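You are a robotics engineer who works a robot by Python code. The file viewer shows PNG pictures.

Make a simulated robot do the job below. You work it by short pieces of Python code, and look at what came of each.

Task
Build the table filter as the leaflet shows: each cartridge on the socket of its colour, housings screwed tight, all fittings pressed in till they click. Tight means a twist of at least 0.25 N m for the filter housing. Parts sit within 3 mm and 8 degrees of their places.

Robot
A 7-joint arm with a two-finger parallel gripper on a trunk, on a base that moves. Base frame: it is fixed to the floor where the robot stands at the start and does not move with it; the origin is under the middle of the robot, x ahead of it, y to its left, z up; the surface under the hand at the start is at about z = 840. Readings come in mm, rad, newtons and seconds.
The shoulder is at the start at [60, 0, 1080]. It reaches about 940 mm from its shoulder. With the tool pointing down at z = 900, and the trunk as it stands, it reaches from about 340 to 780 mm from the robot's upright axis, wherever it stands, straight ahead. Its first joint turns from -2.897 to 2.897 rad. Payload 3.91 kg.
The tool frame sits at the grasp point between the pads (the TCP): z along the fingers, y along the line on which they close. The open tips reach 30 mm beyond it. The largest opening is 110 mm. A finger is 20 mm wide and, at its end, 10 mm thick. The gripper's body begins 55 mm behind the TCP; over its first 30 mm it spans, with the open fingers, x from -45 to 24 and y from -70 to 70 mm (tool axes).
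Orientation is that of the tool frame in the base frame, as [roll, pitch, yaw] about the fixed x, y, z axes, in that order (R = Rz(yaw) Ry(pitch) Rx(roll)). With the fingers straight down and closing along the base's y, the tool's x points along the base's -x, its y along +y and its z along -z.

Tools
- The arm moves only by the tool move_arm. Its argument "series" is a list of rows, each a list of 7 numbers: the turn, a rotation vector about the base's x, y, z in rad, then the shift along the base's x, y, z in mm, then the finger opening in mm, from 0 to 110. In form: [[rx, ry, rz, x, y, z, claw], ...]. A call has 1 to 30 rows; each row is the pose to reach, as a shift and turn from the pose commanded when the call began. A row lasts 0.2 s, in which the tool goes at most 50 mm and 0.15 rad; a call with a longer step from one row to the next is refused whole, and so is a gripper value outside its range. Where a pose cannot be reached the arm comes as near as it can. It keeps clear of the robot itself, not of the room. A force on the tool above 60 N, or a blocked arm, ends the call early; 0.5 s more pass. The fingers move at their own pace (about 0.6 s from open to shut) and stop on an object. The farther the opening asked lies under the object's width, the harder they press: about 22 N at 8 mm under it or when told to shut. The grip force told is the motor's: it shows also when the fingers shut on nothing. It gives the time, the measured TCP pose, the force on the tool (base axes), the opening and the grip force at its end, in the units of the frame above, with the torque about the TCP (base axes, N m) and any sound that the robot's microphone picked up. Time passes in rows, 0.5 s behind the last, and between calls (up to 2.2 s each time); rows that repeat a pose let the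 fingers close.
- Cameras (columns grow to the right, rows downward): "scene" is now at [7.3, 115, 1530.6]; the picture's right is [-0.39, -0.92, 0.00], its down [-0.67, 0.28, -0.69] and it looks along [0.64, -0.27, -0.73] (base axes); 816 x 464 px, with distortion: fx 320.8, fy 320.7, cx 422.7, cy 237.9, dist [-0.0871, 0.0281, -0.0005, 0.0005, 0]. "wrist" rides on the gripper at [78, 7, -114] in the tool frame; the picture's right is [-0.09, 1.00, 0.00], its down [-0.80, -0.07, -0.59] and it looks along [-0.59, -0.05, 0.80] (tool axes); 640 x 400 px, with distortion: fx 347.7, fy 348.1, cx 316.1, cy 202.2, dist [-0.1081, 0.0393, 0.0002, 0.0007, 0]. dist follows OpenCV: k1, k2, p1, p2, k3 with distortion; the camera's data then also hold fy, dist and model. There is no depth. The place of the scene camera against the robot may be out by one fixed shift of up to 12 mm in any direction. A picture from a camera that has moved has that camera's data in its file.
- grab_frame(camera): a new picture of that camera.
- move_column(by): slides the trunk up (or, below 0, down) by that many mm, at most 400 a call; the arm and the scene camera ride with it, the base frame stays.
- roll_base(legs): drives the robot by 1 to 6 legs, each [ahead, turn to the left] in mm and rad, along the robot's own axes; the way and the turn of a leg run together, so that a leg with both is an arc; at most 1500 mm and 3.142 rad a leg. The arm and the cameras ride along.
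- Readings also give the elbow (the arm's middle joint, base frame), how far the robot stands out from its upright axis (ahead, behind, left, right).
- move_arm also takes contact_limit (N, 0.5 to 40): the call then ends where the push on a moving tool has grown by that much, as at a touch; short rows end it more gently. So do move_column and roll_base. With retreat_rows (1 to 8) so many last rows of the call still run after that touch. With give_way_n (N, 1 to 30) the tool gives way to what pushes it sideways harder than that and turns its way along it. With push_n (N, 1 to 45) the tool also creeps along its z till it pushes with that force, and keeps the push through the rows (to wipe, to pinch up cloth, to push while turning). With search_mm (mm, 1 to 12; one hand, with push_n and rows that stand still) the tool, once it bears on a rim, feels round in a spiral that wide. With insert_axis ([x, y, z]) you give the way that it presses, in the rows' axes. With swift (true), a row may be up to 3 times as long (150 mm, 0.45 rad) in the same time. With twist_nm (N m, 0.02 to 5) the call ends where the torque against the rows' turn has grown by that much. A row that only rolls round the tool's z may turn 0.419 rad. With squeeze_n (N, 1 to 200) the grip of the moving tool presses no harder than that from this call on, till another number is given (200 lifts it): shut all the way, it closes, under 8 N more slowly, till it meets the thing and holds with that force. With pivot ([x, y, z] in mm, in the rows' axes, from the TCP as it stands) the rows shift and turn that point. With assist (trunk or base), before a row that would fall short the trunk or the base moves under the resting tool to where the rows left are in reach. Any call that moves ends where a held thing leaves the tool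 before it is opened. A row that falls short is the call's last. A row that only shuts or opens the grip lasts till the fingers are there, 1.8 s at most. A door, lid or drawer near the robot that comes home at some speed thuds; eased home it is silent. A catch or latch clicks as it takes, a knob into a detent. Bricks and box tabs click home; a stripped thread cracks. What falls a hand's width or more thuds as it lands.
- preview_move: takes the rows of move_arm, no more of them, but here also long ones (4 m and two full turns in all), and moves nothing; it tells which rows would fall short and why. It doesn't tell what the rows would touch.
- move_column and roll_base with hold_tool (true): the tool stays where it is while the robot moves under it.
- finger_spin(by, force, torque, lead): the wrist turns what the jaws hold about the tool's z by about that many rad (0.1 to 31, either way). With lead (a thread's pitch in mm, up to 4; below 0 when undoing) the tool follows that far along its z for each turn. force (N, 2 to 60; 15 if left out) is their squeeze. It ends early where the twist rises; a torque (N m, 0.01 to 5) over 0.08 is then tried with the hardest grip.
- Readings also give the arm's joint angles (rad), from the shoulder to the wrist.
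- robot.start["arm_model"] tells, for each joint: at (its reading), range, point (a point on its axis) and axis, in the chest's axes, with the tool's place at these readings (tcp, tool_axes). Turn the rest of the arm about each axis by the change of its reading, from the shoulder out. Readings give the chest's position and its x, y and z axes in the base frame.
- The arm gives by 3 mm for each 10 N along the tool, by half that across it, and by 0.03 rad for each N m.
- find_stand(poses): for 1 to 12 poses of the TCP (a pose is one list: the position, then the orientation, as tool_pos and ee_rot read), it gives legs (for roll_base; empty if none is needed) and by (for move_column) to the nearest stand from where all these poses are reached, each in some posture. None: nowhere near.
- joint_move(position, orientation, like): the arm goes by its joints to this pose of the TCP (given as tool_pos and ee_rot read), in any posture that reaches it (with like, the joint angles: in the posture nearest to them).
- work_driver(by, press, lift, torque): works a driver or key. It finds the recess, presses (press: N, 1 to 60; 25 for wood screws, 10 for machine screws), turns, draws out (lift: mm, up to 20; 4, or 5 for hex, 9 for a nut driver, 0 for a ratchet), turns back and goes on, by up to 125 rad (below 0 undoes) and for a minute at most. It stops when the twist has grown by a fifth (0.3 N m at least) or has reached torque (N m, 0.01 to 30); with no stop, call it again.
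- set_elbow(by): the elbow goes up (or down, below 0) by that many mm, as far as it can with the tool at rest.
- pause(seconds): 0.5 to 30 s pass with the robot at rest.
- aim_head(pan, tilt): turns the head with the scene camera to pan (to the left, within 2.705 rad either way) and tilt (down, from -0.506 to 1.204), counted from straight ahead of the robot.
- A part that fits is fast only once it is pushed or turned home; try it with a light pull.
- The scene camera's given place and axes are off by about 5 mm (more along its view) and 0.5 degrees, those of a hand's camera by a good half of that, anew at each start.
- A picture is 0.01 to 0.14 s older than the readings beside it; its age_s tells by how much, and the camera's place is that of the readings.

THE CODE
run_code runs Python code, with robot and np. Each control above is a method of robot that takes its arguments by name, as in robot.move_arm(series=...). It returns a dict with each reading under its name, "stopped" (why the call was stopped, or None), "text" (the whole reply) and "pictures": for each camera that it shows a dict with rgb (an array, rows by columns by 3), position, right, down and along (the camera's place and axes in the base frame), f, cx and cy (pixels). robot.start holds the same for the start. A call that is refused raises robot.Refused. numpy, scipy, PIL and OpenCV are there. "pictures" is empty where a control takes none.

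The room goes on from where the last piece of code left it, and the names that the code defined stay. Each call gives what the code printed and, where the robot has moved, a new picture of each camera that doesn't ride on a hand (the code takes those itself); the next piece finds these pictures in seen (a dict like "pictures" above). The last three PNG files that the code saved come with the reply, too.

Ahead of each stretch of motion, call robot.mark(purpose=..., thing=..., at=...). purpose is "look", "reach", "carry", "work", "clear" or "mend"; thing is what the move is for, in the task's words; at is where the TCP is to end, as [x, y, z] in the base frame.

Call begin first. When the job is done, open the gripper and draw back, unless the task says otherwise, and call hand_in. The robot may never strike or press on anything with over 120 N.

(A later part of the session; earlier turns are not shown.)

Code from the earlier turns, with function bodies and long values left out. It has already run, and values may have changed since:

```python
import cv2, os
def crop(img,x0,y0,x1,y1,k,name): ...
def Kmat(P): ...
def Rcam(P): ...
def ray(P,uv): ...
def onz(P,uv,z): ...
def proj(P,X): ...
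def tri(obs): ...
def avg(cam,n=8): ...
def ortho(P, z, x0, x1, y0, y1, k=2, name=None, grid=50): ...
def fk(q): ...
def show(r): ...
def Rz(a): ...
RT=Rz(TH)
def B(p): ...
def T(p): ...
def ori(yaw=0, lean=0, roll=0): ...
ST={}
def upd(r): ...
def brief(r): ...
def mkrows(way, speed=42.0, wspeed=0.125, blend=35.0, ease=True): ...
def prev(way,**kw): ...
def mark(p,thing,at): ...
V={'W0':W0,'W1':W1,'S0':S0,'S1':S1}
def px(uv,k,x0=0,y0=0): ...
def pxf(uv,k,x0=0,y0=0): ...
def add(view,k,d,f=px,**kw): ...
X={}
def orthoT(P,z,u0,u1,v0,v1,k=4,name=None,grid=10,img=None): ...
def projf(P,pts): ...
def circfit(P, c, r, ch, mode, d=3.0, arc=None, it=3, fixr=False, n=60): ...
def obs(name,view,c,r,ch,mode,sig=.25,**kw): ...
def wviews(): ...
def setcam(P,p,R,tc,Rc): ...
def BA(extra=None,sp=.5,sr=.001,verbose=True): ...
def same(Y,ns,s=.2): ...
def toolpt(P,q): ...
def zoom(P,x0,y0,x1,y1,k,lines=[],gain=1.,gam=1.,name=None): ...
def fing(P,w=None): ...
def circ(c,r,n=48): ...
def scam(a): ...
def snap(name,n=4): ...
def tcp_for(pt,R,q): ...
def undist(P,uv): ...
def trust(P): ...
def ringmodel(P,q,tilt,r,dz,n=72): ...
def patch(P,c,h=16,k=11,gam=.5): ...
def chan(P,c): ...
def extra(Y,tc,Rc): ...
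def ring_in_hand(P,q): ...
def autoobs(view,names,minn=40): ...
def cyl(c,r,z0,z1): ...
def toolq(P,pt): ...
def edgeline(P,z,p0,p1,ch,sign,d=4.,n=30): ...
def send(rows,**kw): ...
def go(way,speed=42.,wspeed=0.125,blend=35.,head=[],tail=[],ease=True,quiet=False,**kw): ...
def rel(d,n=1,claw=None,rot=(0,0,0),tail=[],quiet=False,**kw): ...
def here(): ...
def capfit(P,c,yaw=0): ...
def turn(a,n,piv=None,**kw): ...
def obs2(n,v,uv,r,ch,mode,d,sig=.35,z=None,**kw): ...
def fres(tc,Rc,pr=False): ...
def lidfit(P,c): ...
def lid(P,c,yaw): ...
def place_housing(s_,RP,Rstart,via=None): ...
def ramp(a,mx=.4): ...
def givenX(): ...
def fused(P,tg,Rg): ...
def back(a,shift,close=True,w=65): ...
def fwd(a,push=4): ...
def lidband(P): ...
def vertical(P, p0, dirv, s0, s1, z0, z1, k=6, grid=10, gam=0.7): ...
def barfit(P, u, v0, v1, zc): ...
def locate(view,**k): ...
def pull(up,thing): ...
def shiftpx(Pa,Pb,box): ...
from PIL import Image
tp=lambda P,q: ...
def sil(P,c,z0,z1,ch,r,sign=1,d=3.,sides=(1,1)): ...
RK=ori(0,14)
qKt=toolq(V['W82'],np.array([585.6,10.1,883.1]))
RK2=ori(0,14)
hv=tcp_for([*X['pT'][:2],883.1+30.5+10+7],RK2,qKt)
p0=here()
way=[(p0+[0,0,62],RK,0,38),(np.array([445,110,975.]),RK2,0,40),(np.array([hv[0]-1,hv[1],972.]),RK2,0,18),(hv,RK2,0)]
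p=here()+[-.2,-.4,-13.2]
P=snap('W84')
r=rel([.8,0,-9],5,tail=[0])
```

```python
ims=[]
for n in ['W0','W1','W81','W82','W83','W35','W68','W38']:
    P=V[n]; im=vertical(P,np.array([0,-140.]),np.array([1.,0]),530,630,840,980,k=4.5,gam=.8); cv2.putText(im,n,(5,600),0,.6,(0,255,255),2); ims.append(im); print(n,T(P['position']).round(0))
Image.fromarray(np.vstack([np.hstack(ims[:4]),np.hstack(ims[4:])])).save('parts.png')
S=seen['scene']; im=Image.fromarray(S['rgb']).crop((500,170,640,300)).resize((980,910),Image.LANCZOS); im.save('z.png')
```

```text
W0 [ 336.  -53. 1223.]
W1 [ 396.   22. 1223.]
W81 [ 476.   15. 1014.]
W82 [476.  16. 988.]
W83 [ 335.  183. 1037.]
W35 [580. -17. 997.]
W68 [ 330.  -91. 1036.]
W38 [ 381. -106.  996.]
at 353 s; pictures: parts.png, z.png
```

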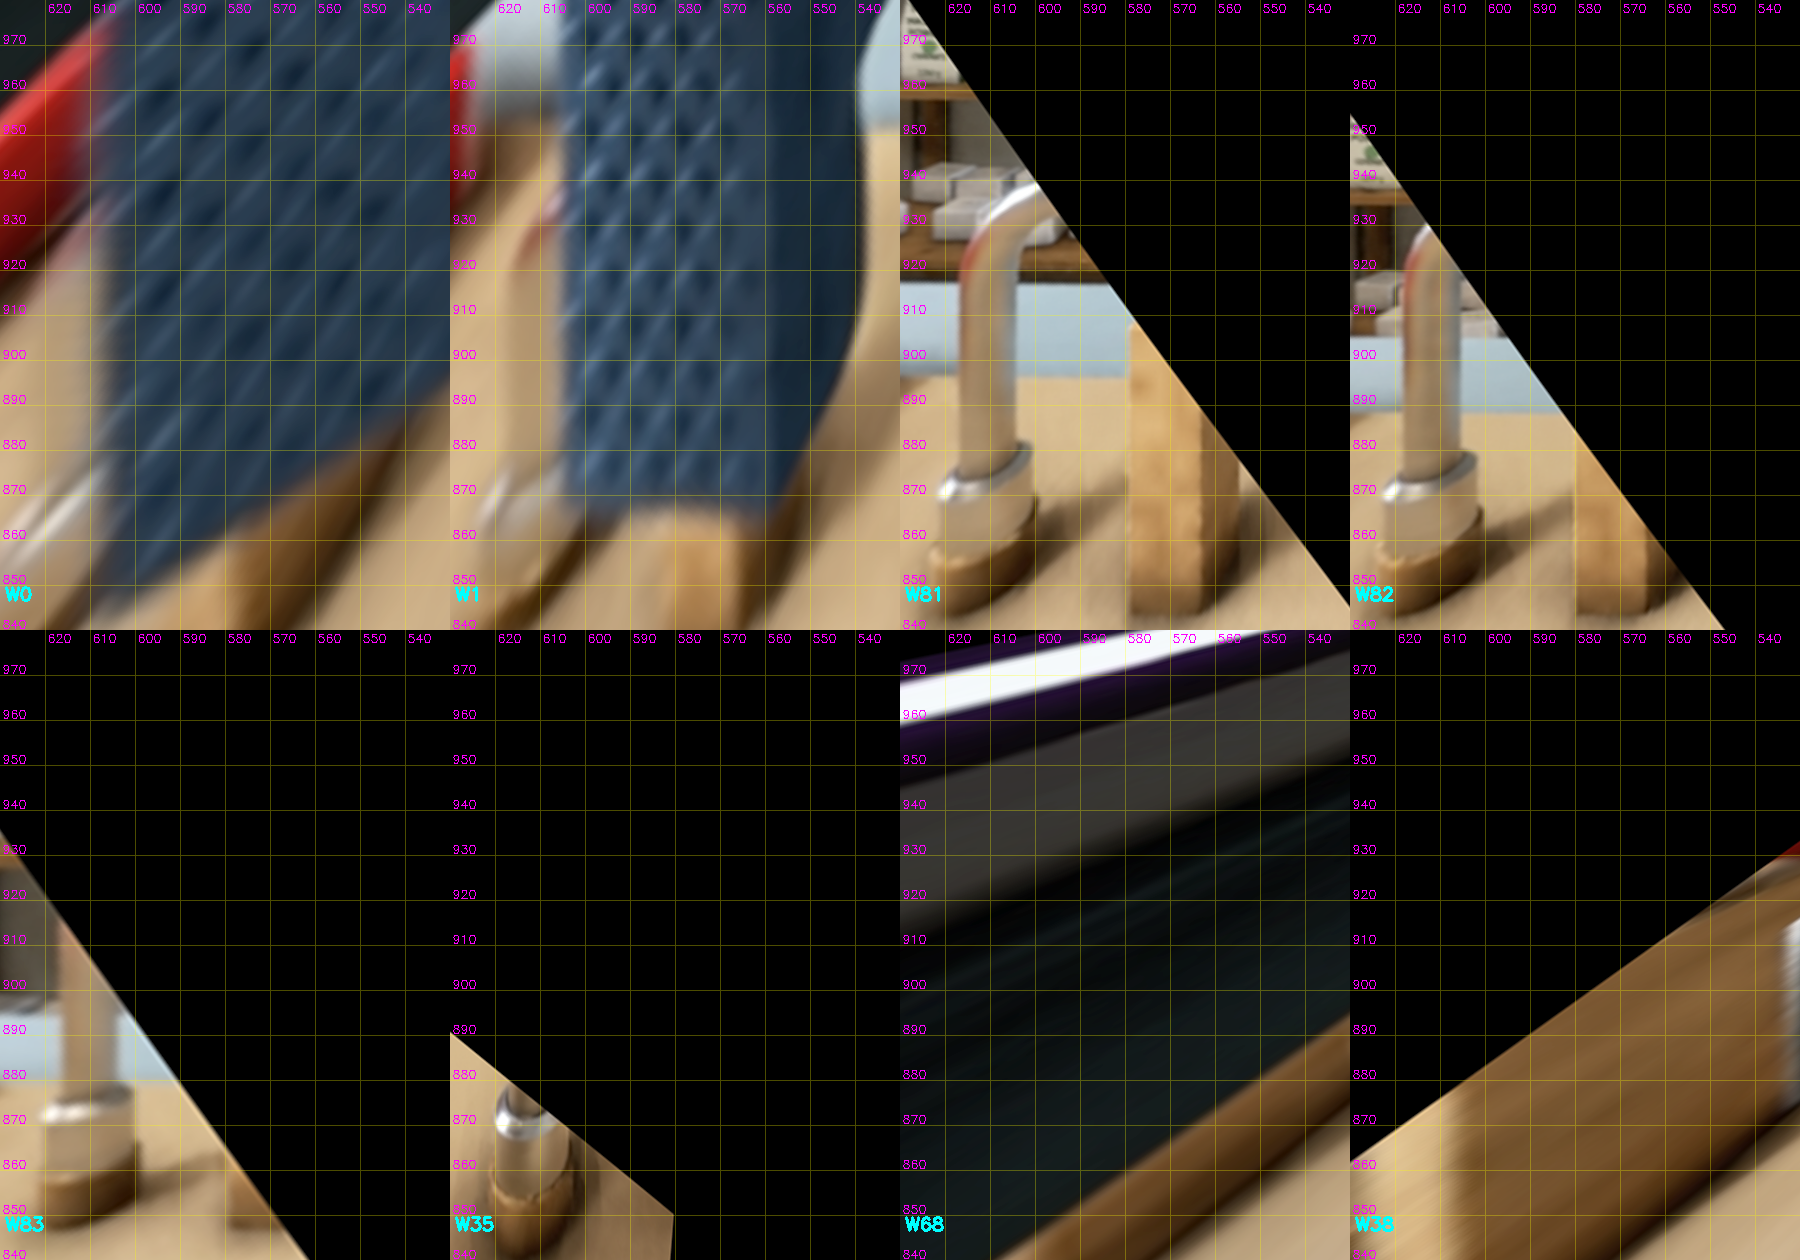

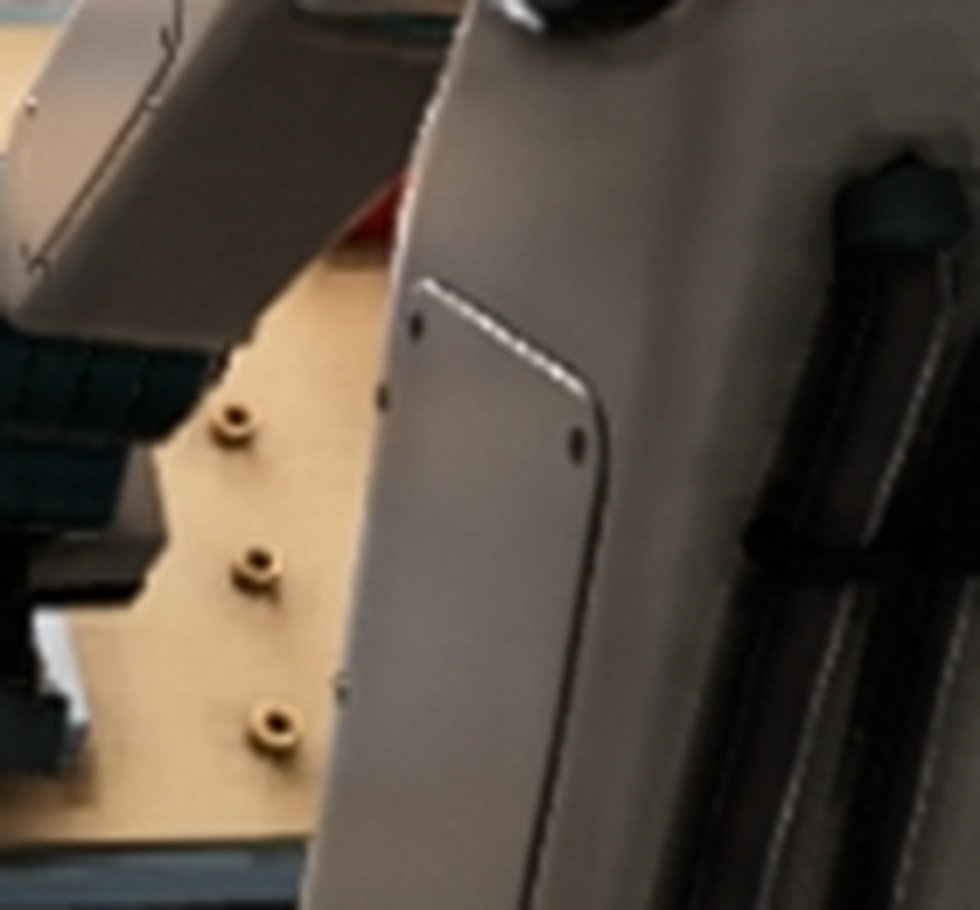

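```python
def spoutline(u0=613.3,v0=-142.5,zb=915,R=22,zt=908):
    a=np.linspace(0,np.pi,30)
    pts=[[u0,v0,861.5]]+[[u0-R+R*np.cos(t),v0,zb+R*np.sin(t)] for t in a]+[[u0-2*R,v0,zt]]
    return np.array(pts)@RT.T
ims=[]
for n in ['S0','S1','S2']:
    P=V[n]; c=projf(P,B([590,-142,900]))[0]; print(n,c,T(P['position']))
    ims.append(zoom(P,c[0]-35,c[1]-35,c[0]+35,c[1]+35,8,lines=[spoutline()],gam=.9)[:556,:556])
ims2=[]
for n in ['W0','W1','W81']:
    P=V[n]; c=projf(P,B([590,-142,900]))[0]; h=70 if n!='W81' else 140
    ims2.append(zoom(P,c[0]-h,c[1]-h,c[0]+h,c[1]+h,280/h,lines=[spoutline()],gam=.9)[:556,:556])
Image.fromarray(np.vstack([np.hstack(ims),np.hstack(ims2)])).save('z.png')
for n in V:
    P=V[n]
    if n[0]=='W':
        c=projf(P,B([580,-142,935]))[0]
        d=(B([580,-142,935])-np.array(P['position']))@np.array(P['along'])
        if 0<c[0]<640 and 0<c[1]<245 and d>0: print(n,c.round(0))
```

```text
S0 [495.85 228.04] [ -29.18  111.48 1530.6 ]
S1 [603.24 251.84] [ 112.75  341.03 1534.67]
S2 [603.24 251.84] [ 112.75  341.03 1534.67]
W0 [180. 205.]
W1 [179. 193.]
at 353 s; pictures: z.png
```

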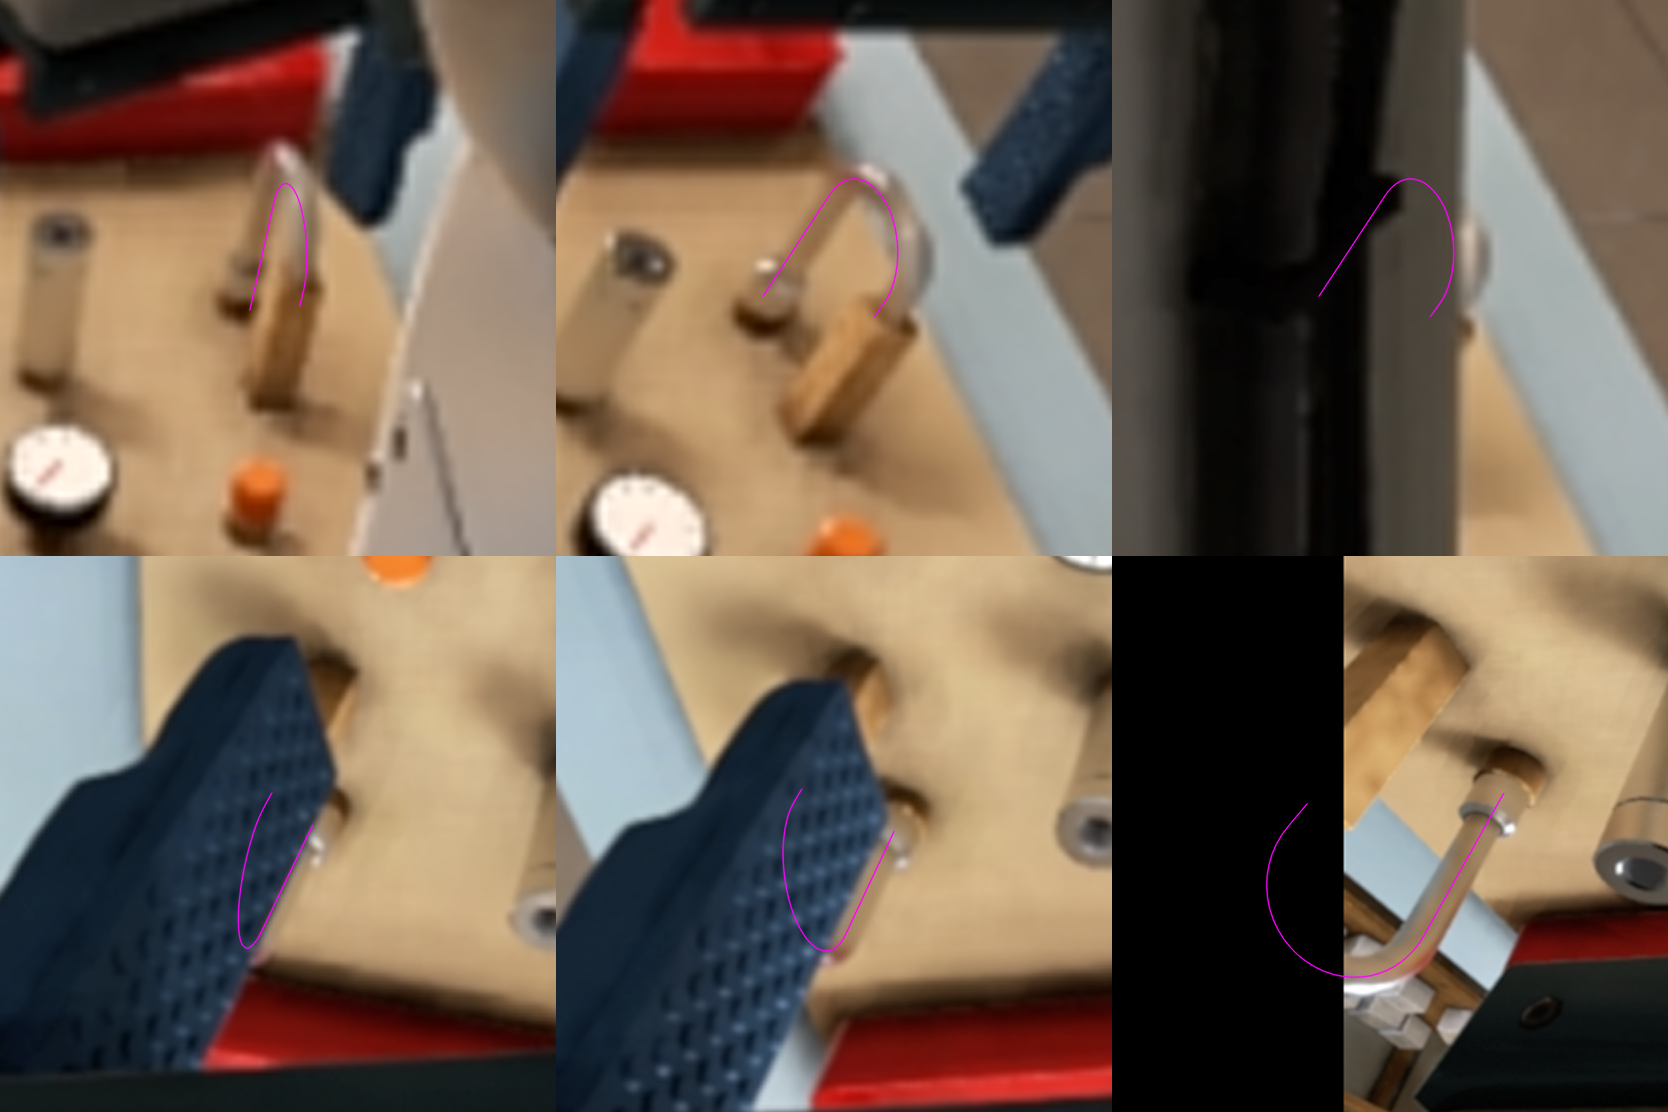

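```python
RO=ori(62,18)
op=np.array([506.8,-119.2,872.3]); qO=np.array([-1.3,0,25.])
pre=tcp_for(op,RO,qO)+[0,0,22]; print(pre)
p0=here()
way=[(p0+[-3,0,48],RK2,32,22),(np.array([445,90,978.]),ori(14,15),32,40),(pre+[-8,8,45],RO,32,35),(pre,RO,32)]
ST['claw']=32; prev(way); ST['claw']=0
mark('reach','orange knob',pre)
r=go(way,head=[32],wspeed=.135)
P=snap('W85'); print(T(P['fp']))
zoom(P,0,0,640,400,2,lines=cyl(op,8.5,861.5,877.5)+[circ([*op[:2],879.5],6.5),spoutline()],name='w85.png',gam=.8);
```

```text
[ 502.59 -127.11  917.67]
13 every row is in reach
t=356.7 uvz [ 503.17 -127.46  918.  ] rpy [  0.15 -17.88  62.11] F [ 0.28 -0.54 -0.6 ] M [ 0.03 -0.    0.01] w 32.7 g 0.1 stop: None ["joints allow a turn about the tool's z of: [5.411, -1.92]"]
   cmd [ 502.59 -127.11  917.67]
[ 503.2  -127.12  918.33]
at 357 s; pictures: scene, w85.png
```

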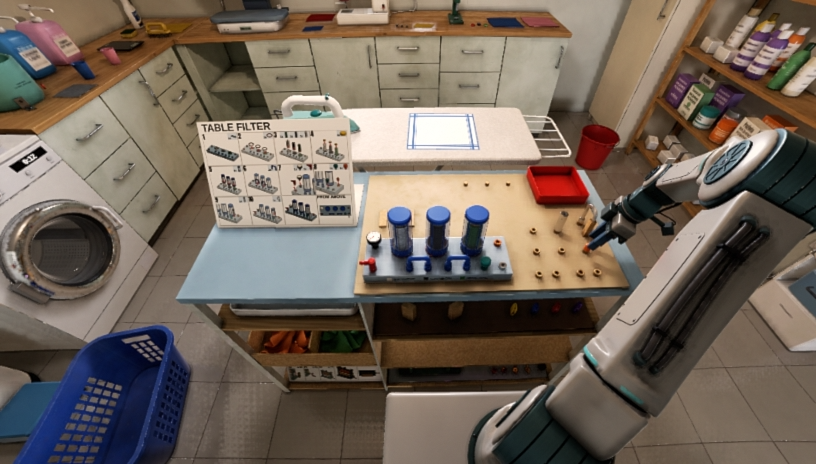

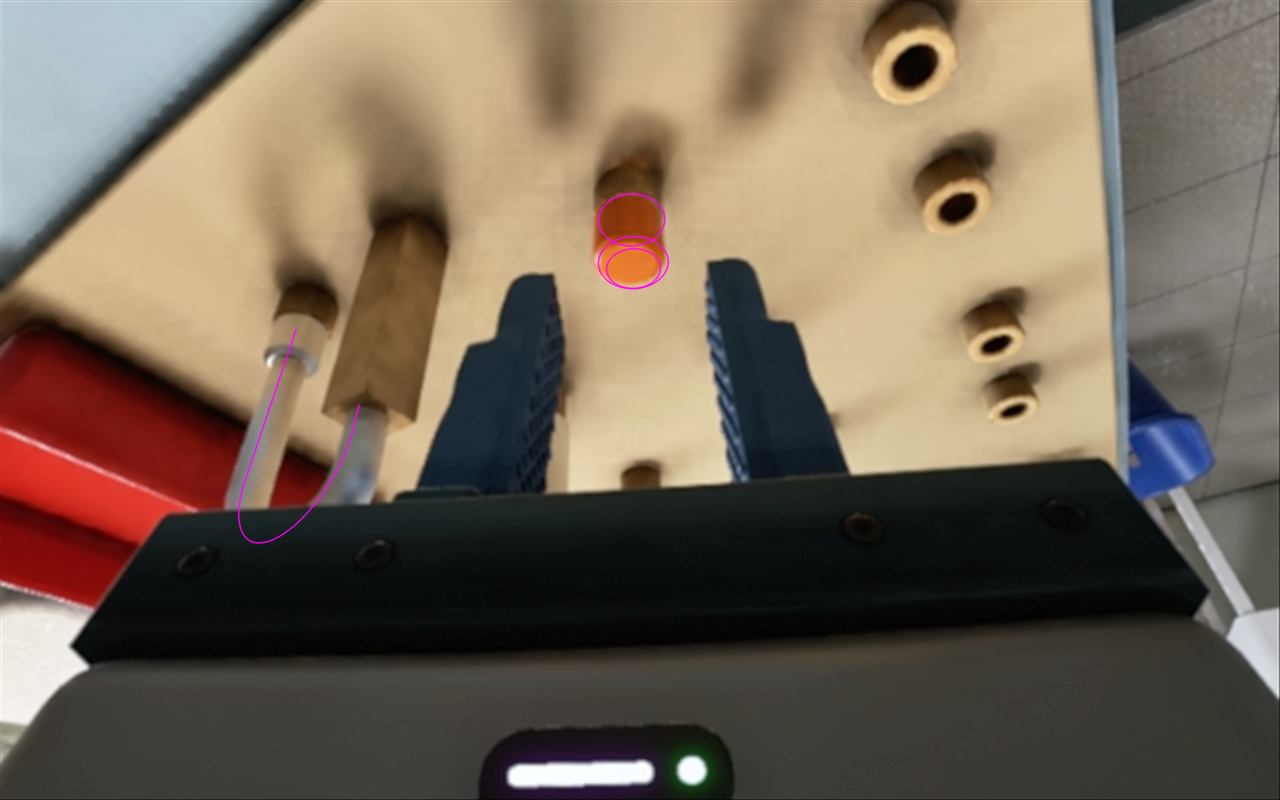

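```python
P=V['W85']
s,off,rr=sil(P,op,864,874,'blue',8.5,sign=-1); print(s,off,rr)
kc=np.array([*(op[:2]+off*s),op[2]]); print(kc,toolq(P,kc))
ey=T(RO[:,1]); d=toolq(P,kc)[1]*ey; d[2]=0
pg=here()+d+[.2,0,-22]
mark('reach','orange knob',pg)
r=go([(pg,RO,25)],speed=12,tail=[0,0],contact_limit=12)
P=snap('W86'); print(T(P['fp']))
zoom(P,230,70,410,220,6,lines=cyl(kc,8.5,861.5,877.5)+[circ([*kc[:2],879.5],6.5)],name='z.png',gam=.6);
```

```text
[-0.86  0.51] -1.1880646532940902 8.69386479163163
[ 507.82 -119.81  872.3 ] [ 5.95 -0.79 46.45]
t=358.7 uvz [ 503.77 -127.99  896.  ] rpy [  0.26 -17.88  61.99] F [-0.41  1.23 -0.3 ] M [-0.    0.01  0.  ] w 16.8 g 22.2 stop: None ['mean force: [0.06, 0.33, -0.36]', "joints allow a turn about the tool's z of: [5.411, -1.92]"]
   cmd [ 503.49 -127.48  895.67]
[ 503.73 -127.53  895.45]
at 359 s; pictures: scene, z.png
```

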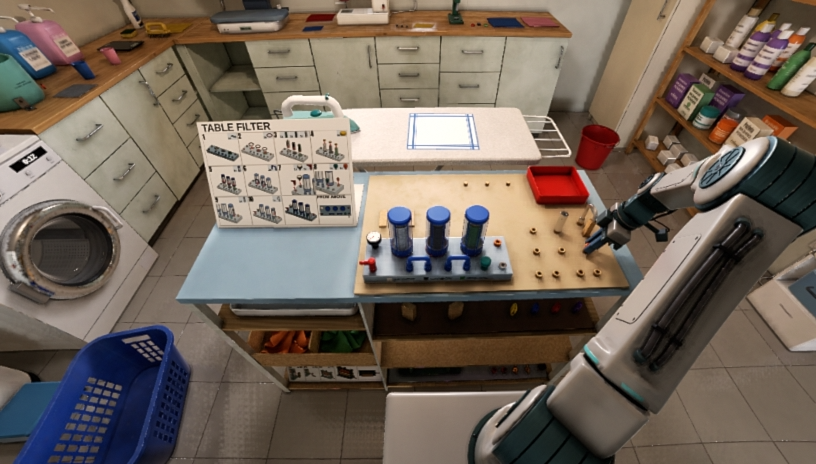

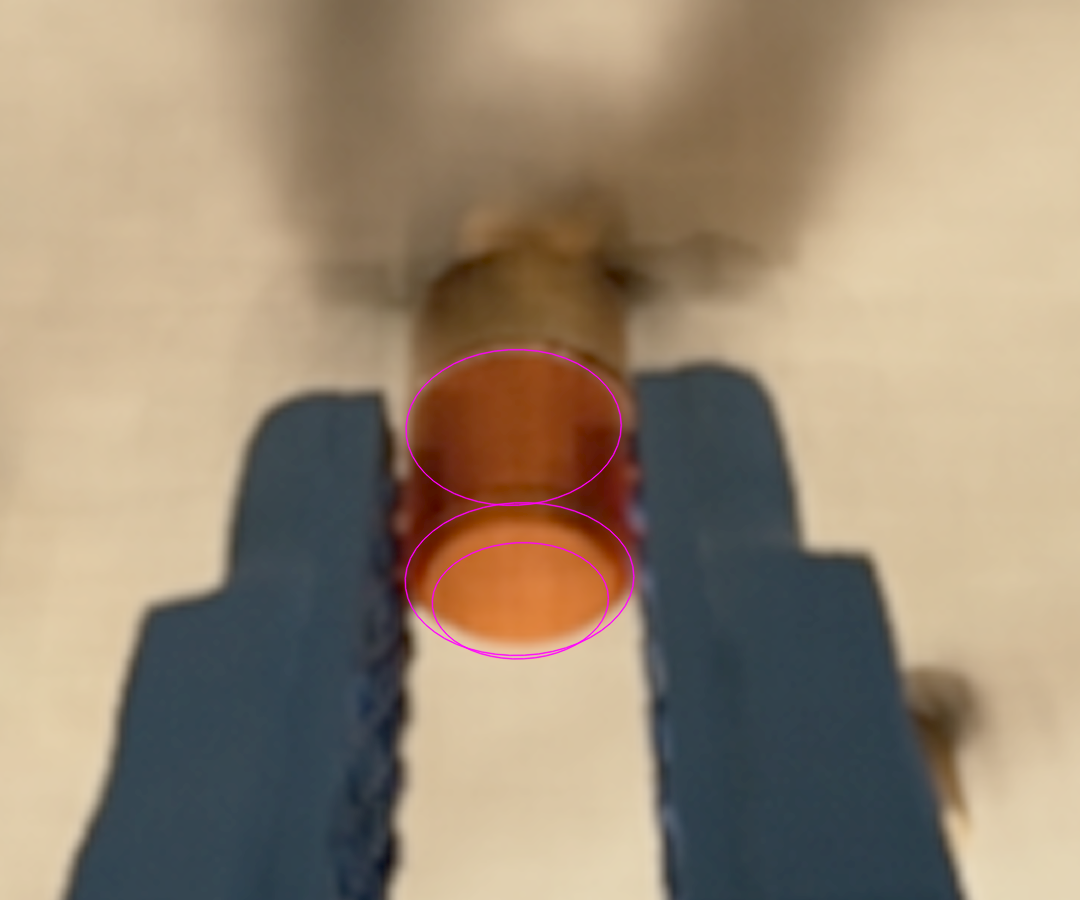

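```python
qOb=toolq(V['W86'],np.array([507.8,-119.9,861.5])); print(qOb)
hv=tcp_for([*X['pO'][:2],892.1+10+7],RO,qOb); print(hv)
p0=here()
way=[(p0+[0,0,72],RO,0,45),(np.array([hv[0],hv[1]-3,972.]),RO,0,22),(hv,RO,0)]
prev(way)
mark('carry','orange knob',hv)
r=go(way,speed=36)
P=snap('W87')
autoobs('W87',['pO','pW'])
b=tp(P,qOb)
zoom(P,0,0,640,400,2,lines=[circ(X['pO'],5),circ(X['pO'],9.2),circ(b,8.5),circ(b-[0,0,10],4.5)],name='w87.png',gam=.7);
print(T(P['fp']),b)
```

```text
[ 2.2  -0.21 34.97]
[513.24 123.17 943.04]
10 every row is in reach
t=361.6 uvz [513.75 123.67 943.1 ] rpy [  0.15 -17.88  62.11] F [ 0.35  0.54 -0.4 ] M [ 0.02  0.02 -0.01] w 16.8 g 22.1 stop: None ["joints allow a turn about the tool's z of: [5.236, -2.618]"]
   cmd [513.24 123.17 943.04]
pO [-0.1  -0.63] r=5.03 sg=0.09 n=60 
pW [-0.21 -0.41] r=5.51 sg=0.15 n=60 
[513.81 123.84 943.44] [517.96 131.46 909.5 ]
at 362 s; pictures: scene, w87.png
```

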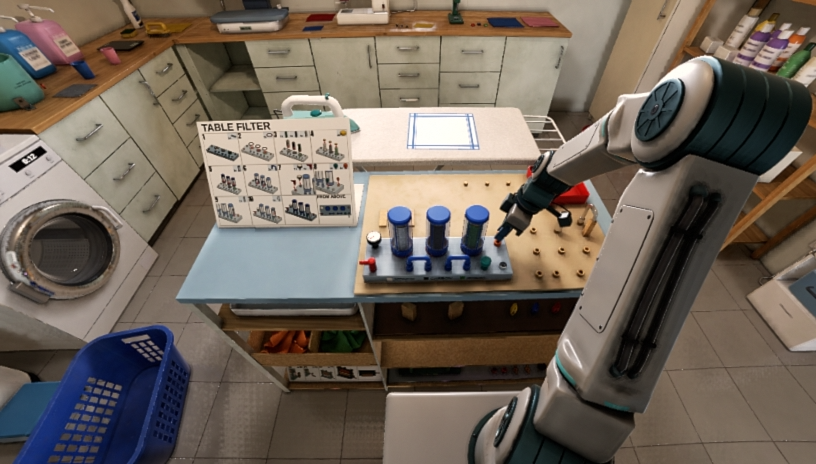

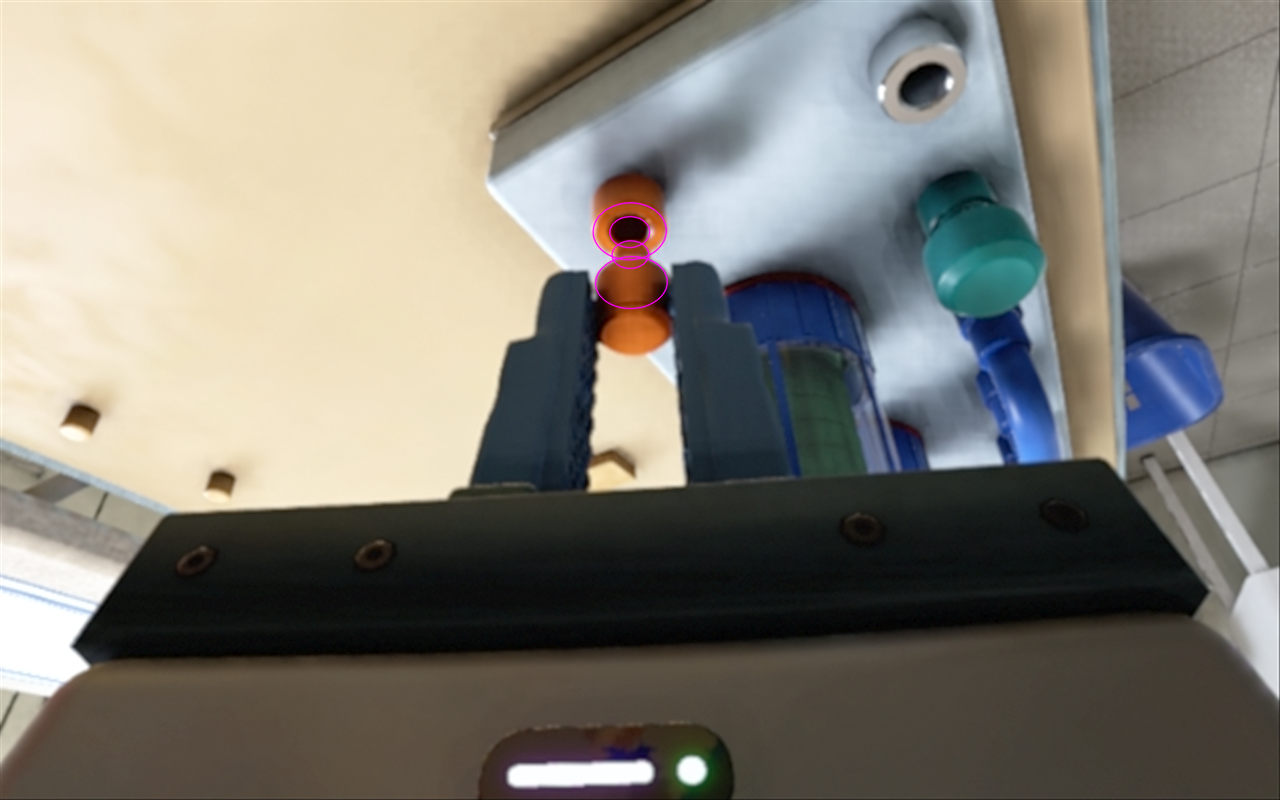

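```python
p=here()+[-.25,-.6,-13.2]
mark('carry','orange knob',p)
r=go([(here()+[-.25,-.6,-4],RO,0,2),(p,RO,0)],speed=3,contact_limit=5,tail=[0])
P=snap('W88')
zoom(P,200,60,440,260,4,name='z.png',gam=.7);
```

```text
t=363.3 uvz [514.16 123.7  930.2 ] rpy [  0.26 -17.88  62.11] F [-0.54  0.03  0.3 ] M [ 0.   -0.01  0.02] w 16.8 g 21.5 stop: None ["joints allow a turn about the tool's z of: [5.236, -2.618]"]
   cmd [512.99 122.57 929.84]
at 363 s; pictures: scene, z.png
```

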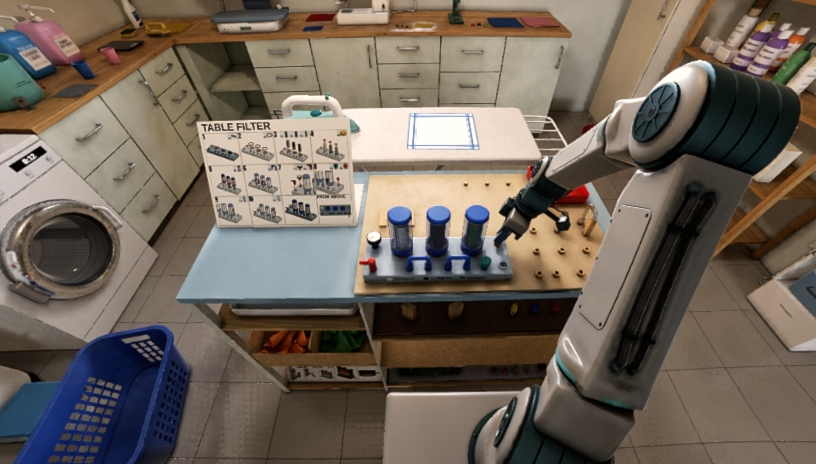

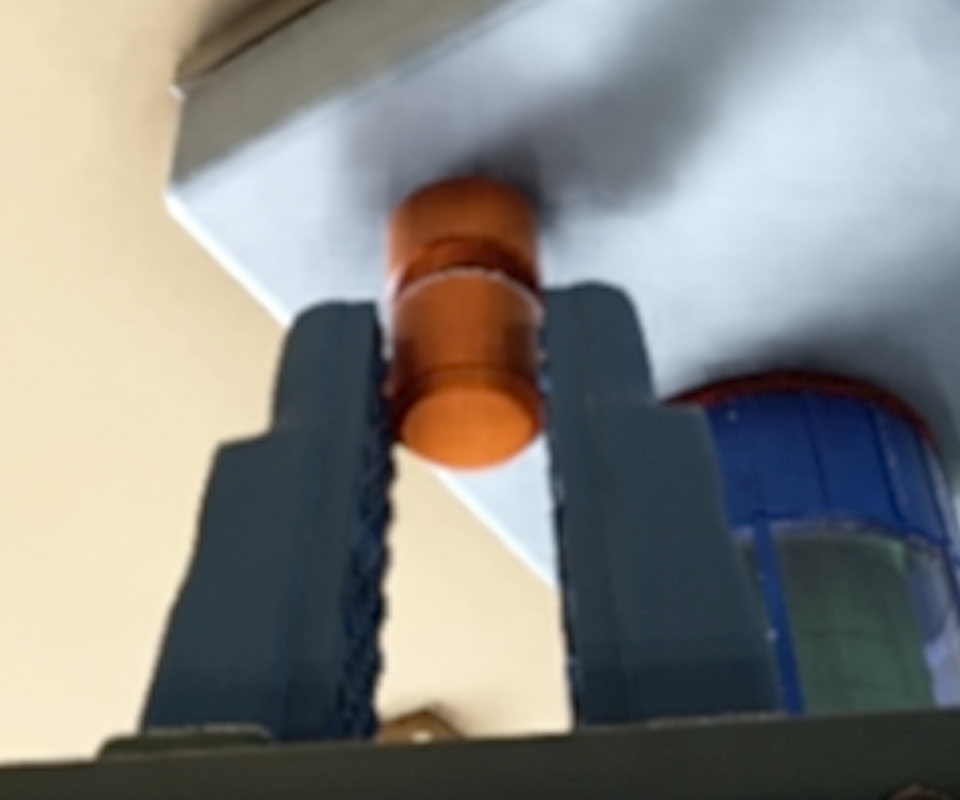

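```python
mark('work','orange knob',here()+[0,0,-9])
r=rel([0,0,-9],5,tail=[0])
if 'snap' in r['text']: print(pull(7.0,'orange knob'))
P=snap('W89')
zoom(P,200,20,560,260,3,name='z.png',gam=.7);
```

```text
t=364.6 uvz [512.9  123.07 925.2 ] rpy [  0.09 -18.05  62.11] F [-1.67  2.82  8.2 ] M [ 0.04  0.   -0.03] w 16.3 g 22.4 stop: None ["joints allow a turn about the tool's z of: [5.236, -2.618]", 'heard: snap']
   cmd [512.99 122.57 920.84]
t=365.5 uvz [512.99 123.1  925.2 ] rpy [  0.26 -17.99  62.11] F [-0.88  2.34 -7.6 ] M [ 0.02 -0.08 -0.02] w 16.3 g 22.0 stop: None ["joints allow a turn about the tool's z of: [5.236, -2.618]"]
   cmd [512.99 122.57 927.84]
-7.6
at 366 s; pictures: scene, z.png
```

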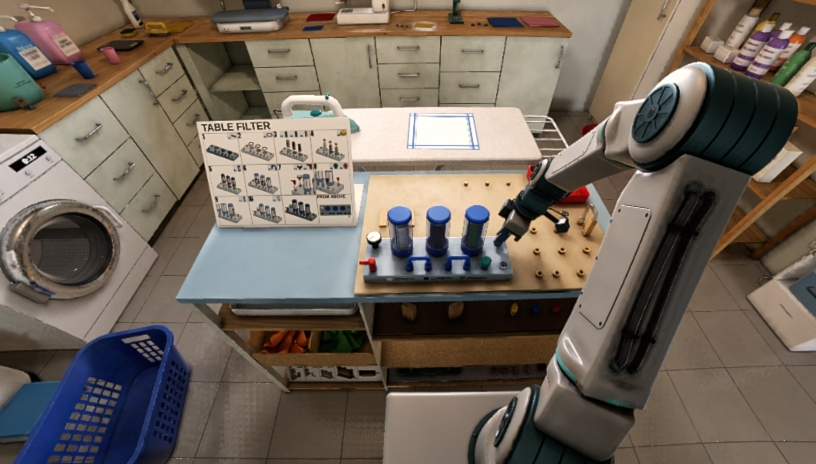

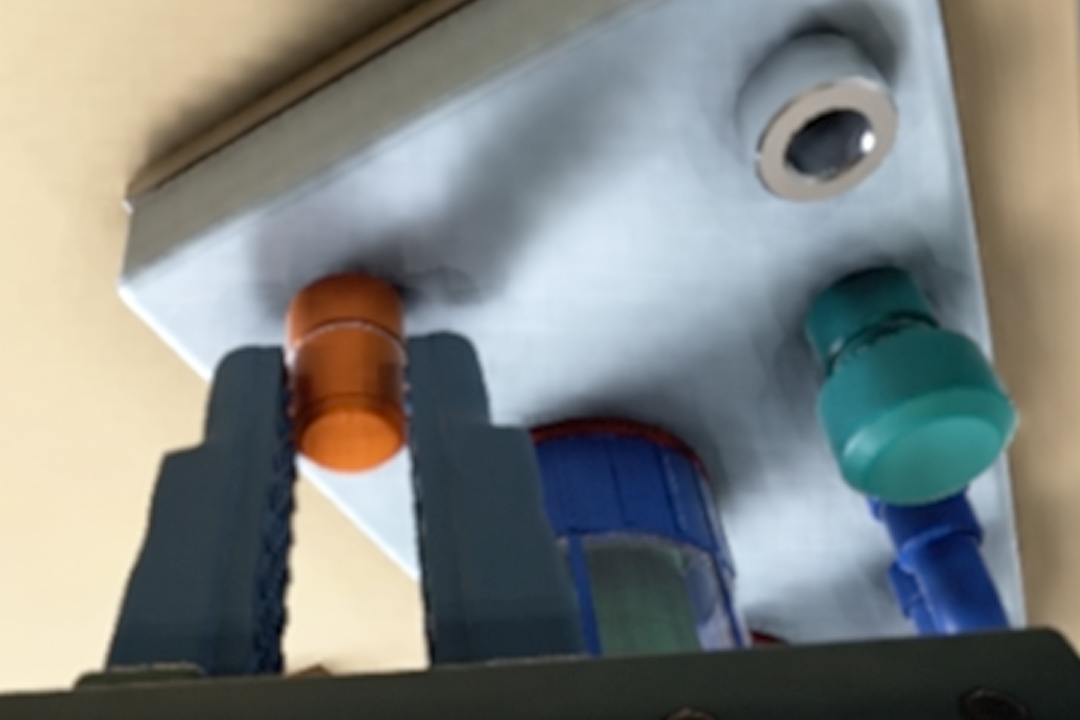

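```python
ims=[]; c=(580,-61)
for n in ['W1','W43','W73','W74','W81','W82','W83']:
    P=V[n]; cp=T(P['position']); d=np.array(c)-cp[:2]; d/=np.linalg.norm(d); s=np.array([-d[1],d[0]])
    im=vertical(P,np.array(c),s,-20,20,840,955,k=6.5); cv2.putText(im,n,(5,730),0,.6,(0,255,255),2); ims.append(im)
    print(n,cp.round(0),'elev',np.degrees(np.arctan2(cp[2]-929,np.linalg.norm(np.array(c)-cp[:2]))).round(0),s.round(2))
Image.fromarray(np.hstack(ims)).save('parts.png')
```

```text
W1 [ 396.   22. 1223.] elev 56.0 [0.41 0.91]
W43 [ 430.  207. 1129.] elev 33.0 [0.87 0.49]
W73 [ 514.   51. 1025.] elev 36.0 [0.86 0.51]
W74 [ 515.   51. 1004.] elev 30.0 [0.86 0.5 ]
W81 [ 476.   15. 1014.] elev 33.0 [0.59 0.81]
W82 [476.  16. 988.] elev 25.0 [0.59 0.8 ]
W83 [ 335.  183. 1037.] elev 17.0 [0.71 0.71]
at 366 s; pictures: parts.png
```

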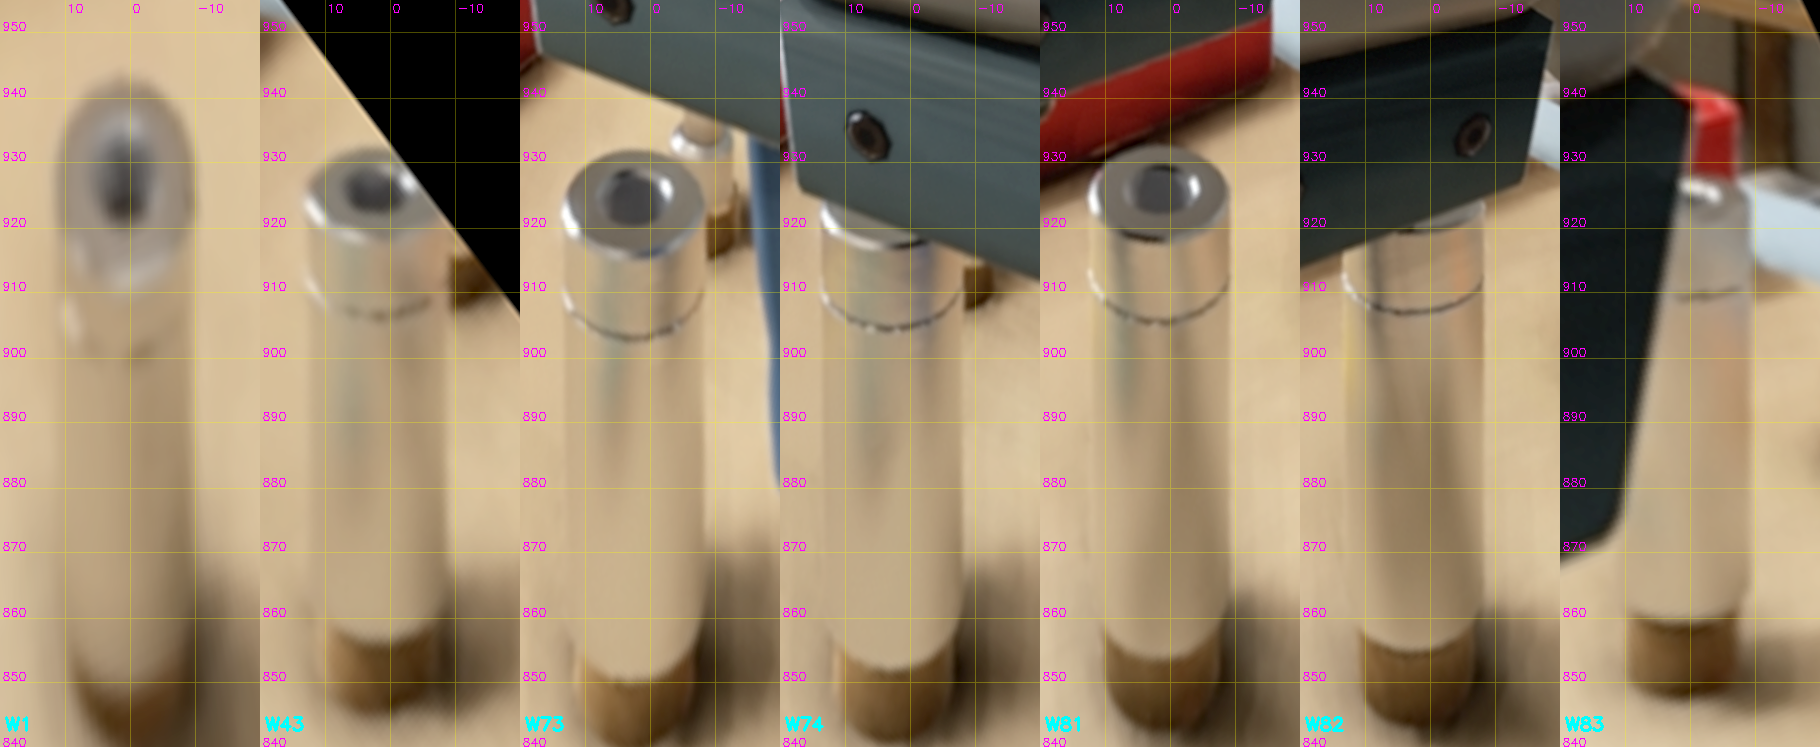

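```python
RR=ori(30,8)
rp=np.array([582.2,-60.8,909.]); qR=np.array([-1.3,0,14.])
pre=tcp_for(rp,RR,qR)+[0,0,40]; print(pre)
p0=here()
way=[(p0+[-2,-5,42],RO,30,18),(np.array([540,40,988.]),ori(46,13),34,40),(pre+[-2,4,22],RR,38,15),(pre,RR,38)]
ST['claw']=30; prev(way); ST['claw']=0
mark('reach','grey riser',pre)
r=go(way,head=[30],speed=36)
P=snap('W90'); print(T(P['fp']))
zoom(P,0,0,640,400,2,lines=cyl(rp,10.8,861.5,924.5)+[circ([*rp[:2],925.3],5.5),spoutline()],name='w90.png',gam=.8);
```

```text
[579.4  -62.42 962.68]
9 every row is in reach
t=368.8 uvz [581.84 -62.78 961.8 ] rpy [-0.15 -7.68 30.14] F [ 0.38 -0.19  0.1 ] M [-0.01 -0.01  0.05] w 37.6 g 0.0 stop: None ["joints allow a turn about the tool's z of: [4.712, -2.618]"]
   cmd [579.4  -62.42 962.68]
[581.65 -62.97 961.92]
at 369 s; pictures: scene, w90.png
```

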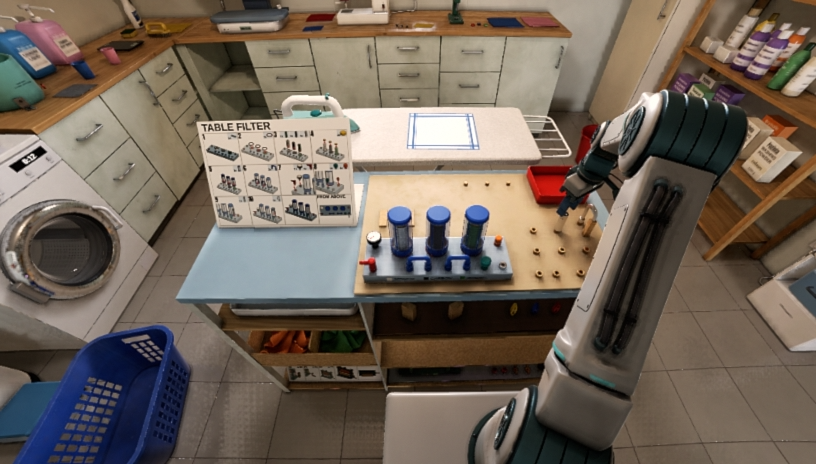

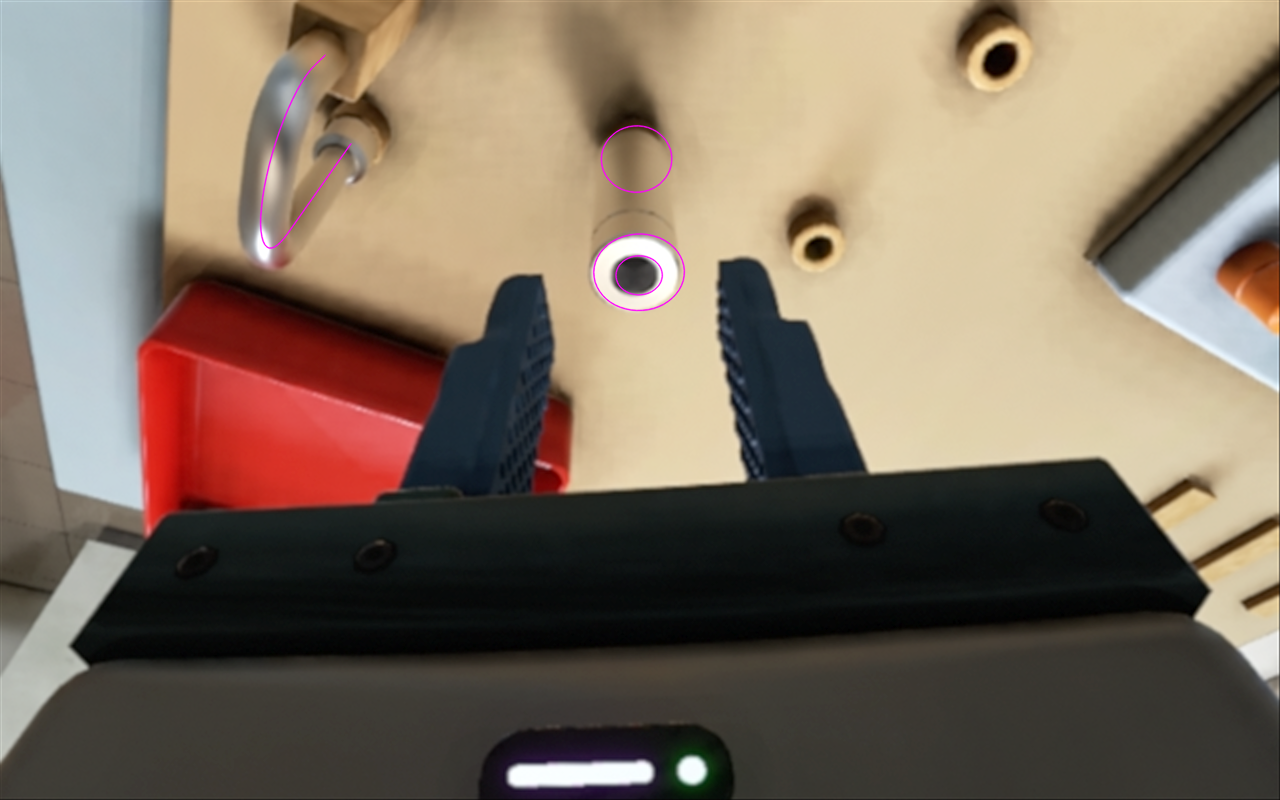

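```python
P=V['W90']
c,rr,sg,n=circfit(P,[*rp[:2],925.3],5.7,'lum','up',d=2.5); print(c,rr,sg,n,toolq(P,c))
pg=tcp_for([c[0]-.3,c[1],909],RR,qR); print(pg,here())
mark('reach','grey riser',pg)
r=go([(pg,RR,30)],speed=16,tail=[0,0])
P=snap('W91'); print(T(P['fp']))
c2,rr,sg,n=circfit(P,c,5.7,'lum','up',d=2.5); print(c2,rr,sg,n)
zoom(P,230,70,410,250,5.5,lines=cyl(c2,10.8,861.5,924.5)+[circ(c2,rr)],name='z.png',gam=.7);
```

```text
[582.66 -61.77 925.3 ] 5.545408396518443 0.04863345519164528 60 [ 3.43  0.64 36.49]
[579.56 -63.39 922.68] [579.4  -62.42 962.68]
t=370.8 uvz [579.12 -62.52 923.  ] rpy [-0.03 -7.68 30.19] F [-0.19 -0.06 -0.5 ] M [ 0.05 -0.    0.  ] w 21.1 g 22.0 stop: None ['mean force: [-0.19, 0.31, 0.02]', "joints allow a turn about the tool's z of: [4.712, -2.618]"]
   cmd [579.56 -63.39 922.68]
[579.15 -62.03 923.13]
[582.07 -60.07 925.3 ] 5.60121500026207 0.06529763437990872 60
at 371 s; pictures: scene, z.png
```

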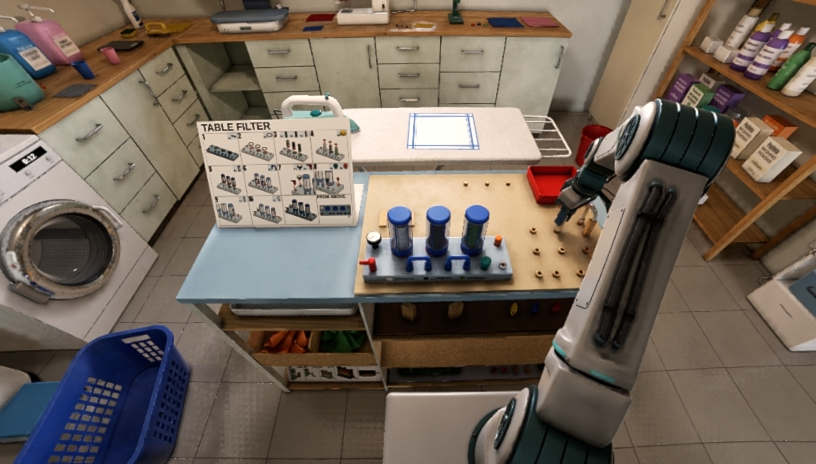

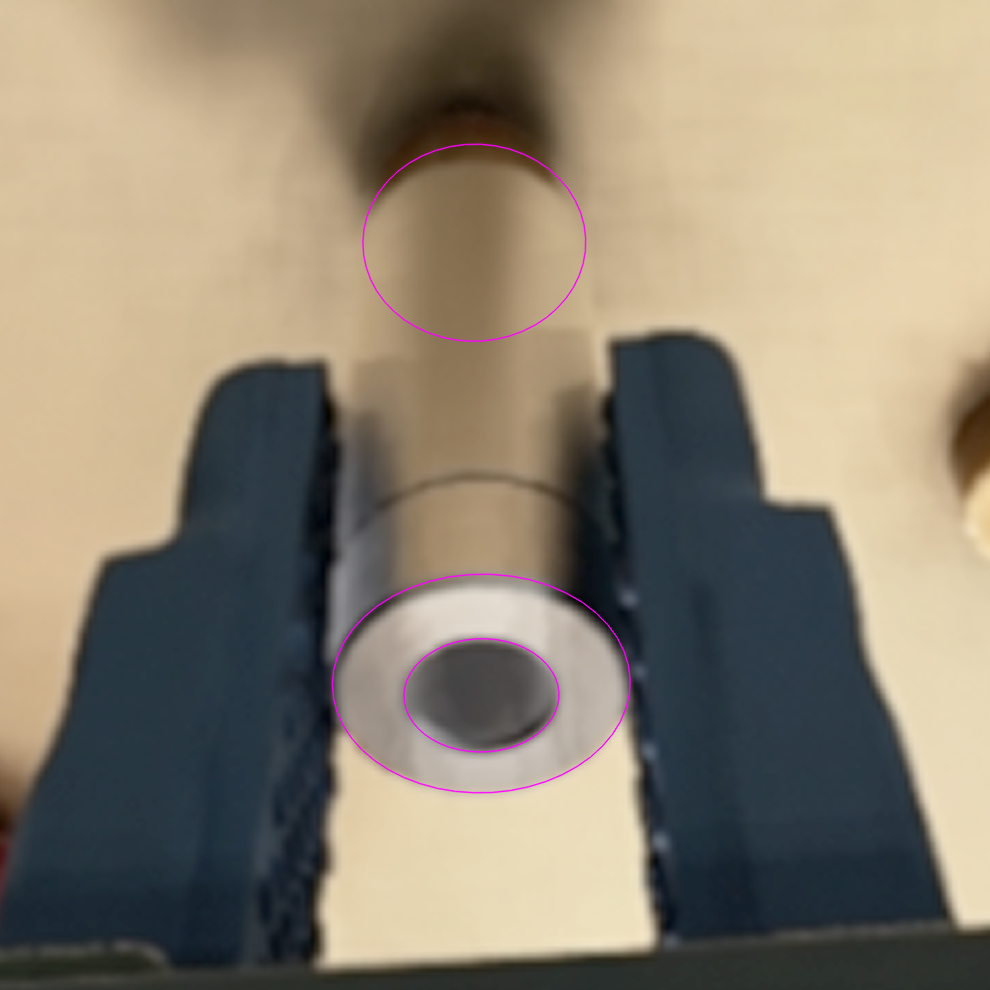

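```python
for n in ['W90','W91']:
    P=V[n]
    t,rr,sg,k=circfit(P,[582.3,-60.8,925.3],5.6,'lum','up',d=2.5)
    b,rr,sg,k=circfit(P,[582.5,-60.5,863.5],10.8,'B','down',d=2.,arc=(170,250),fixr=True)
    print(n,t,b,b-t,sg)
```

```text
W90 [582.66 -61.77 925.3 ] [583.11 -61.72 863.5 ] [  0.44   0.05 -61.8 ] 0.05703155893736732
W91 [582.07 -60.07 925.3 ] [582.7  -59.99 863.5 ] [  0.63   0.07 -61.8 ] 0.08224189214764085
at 371 s; pictures: none, as the robot has not moved
```

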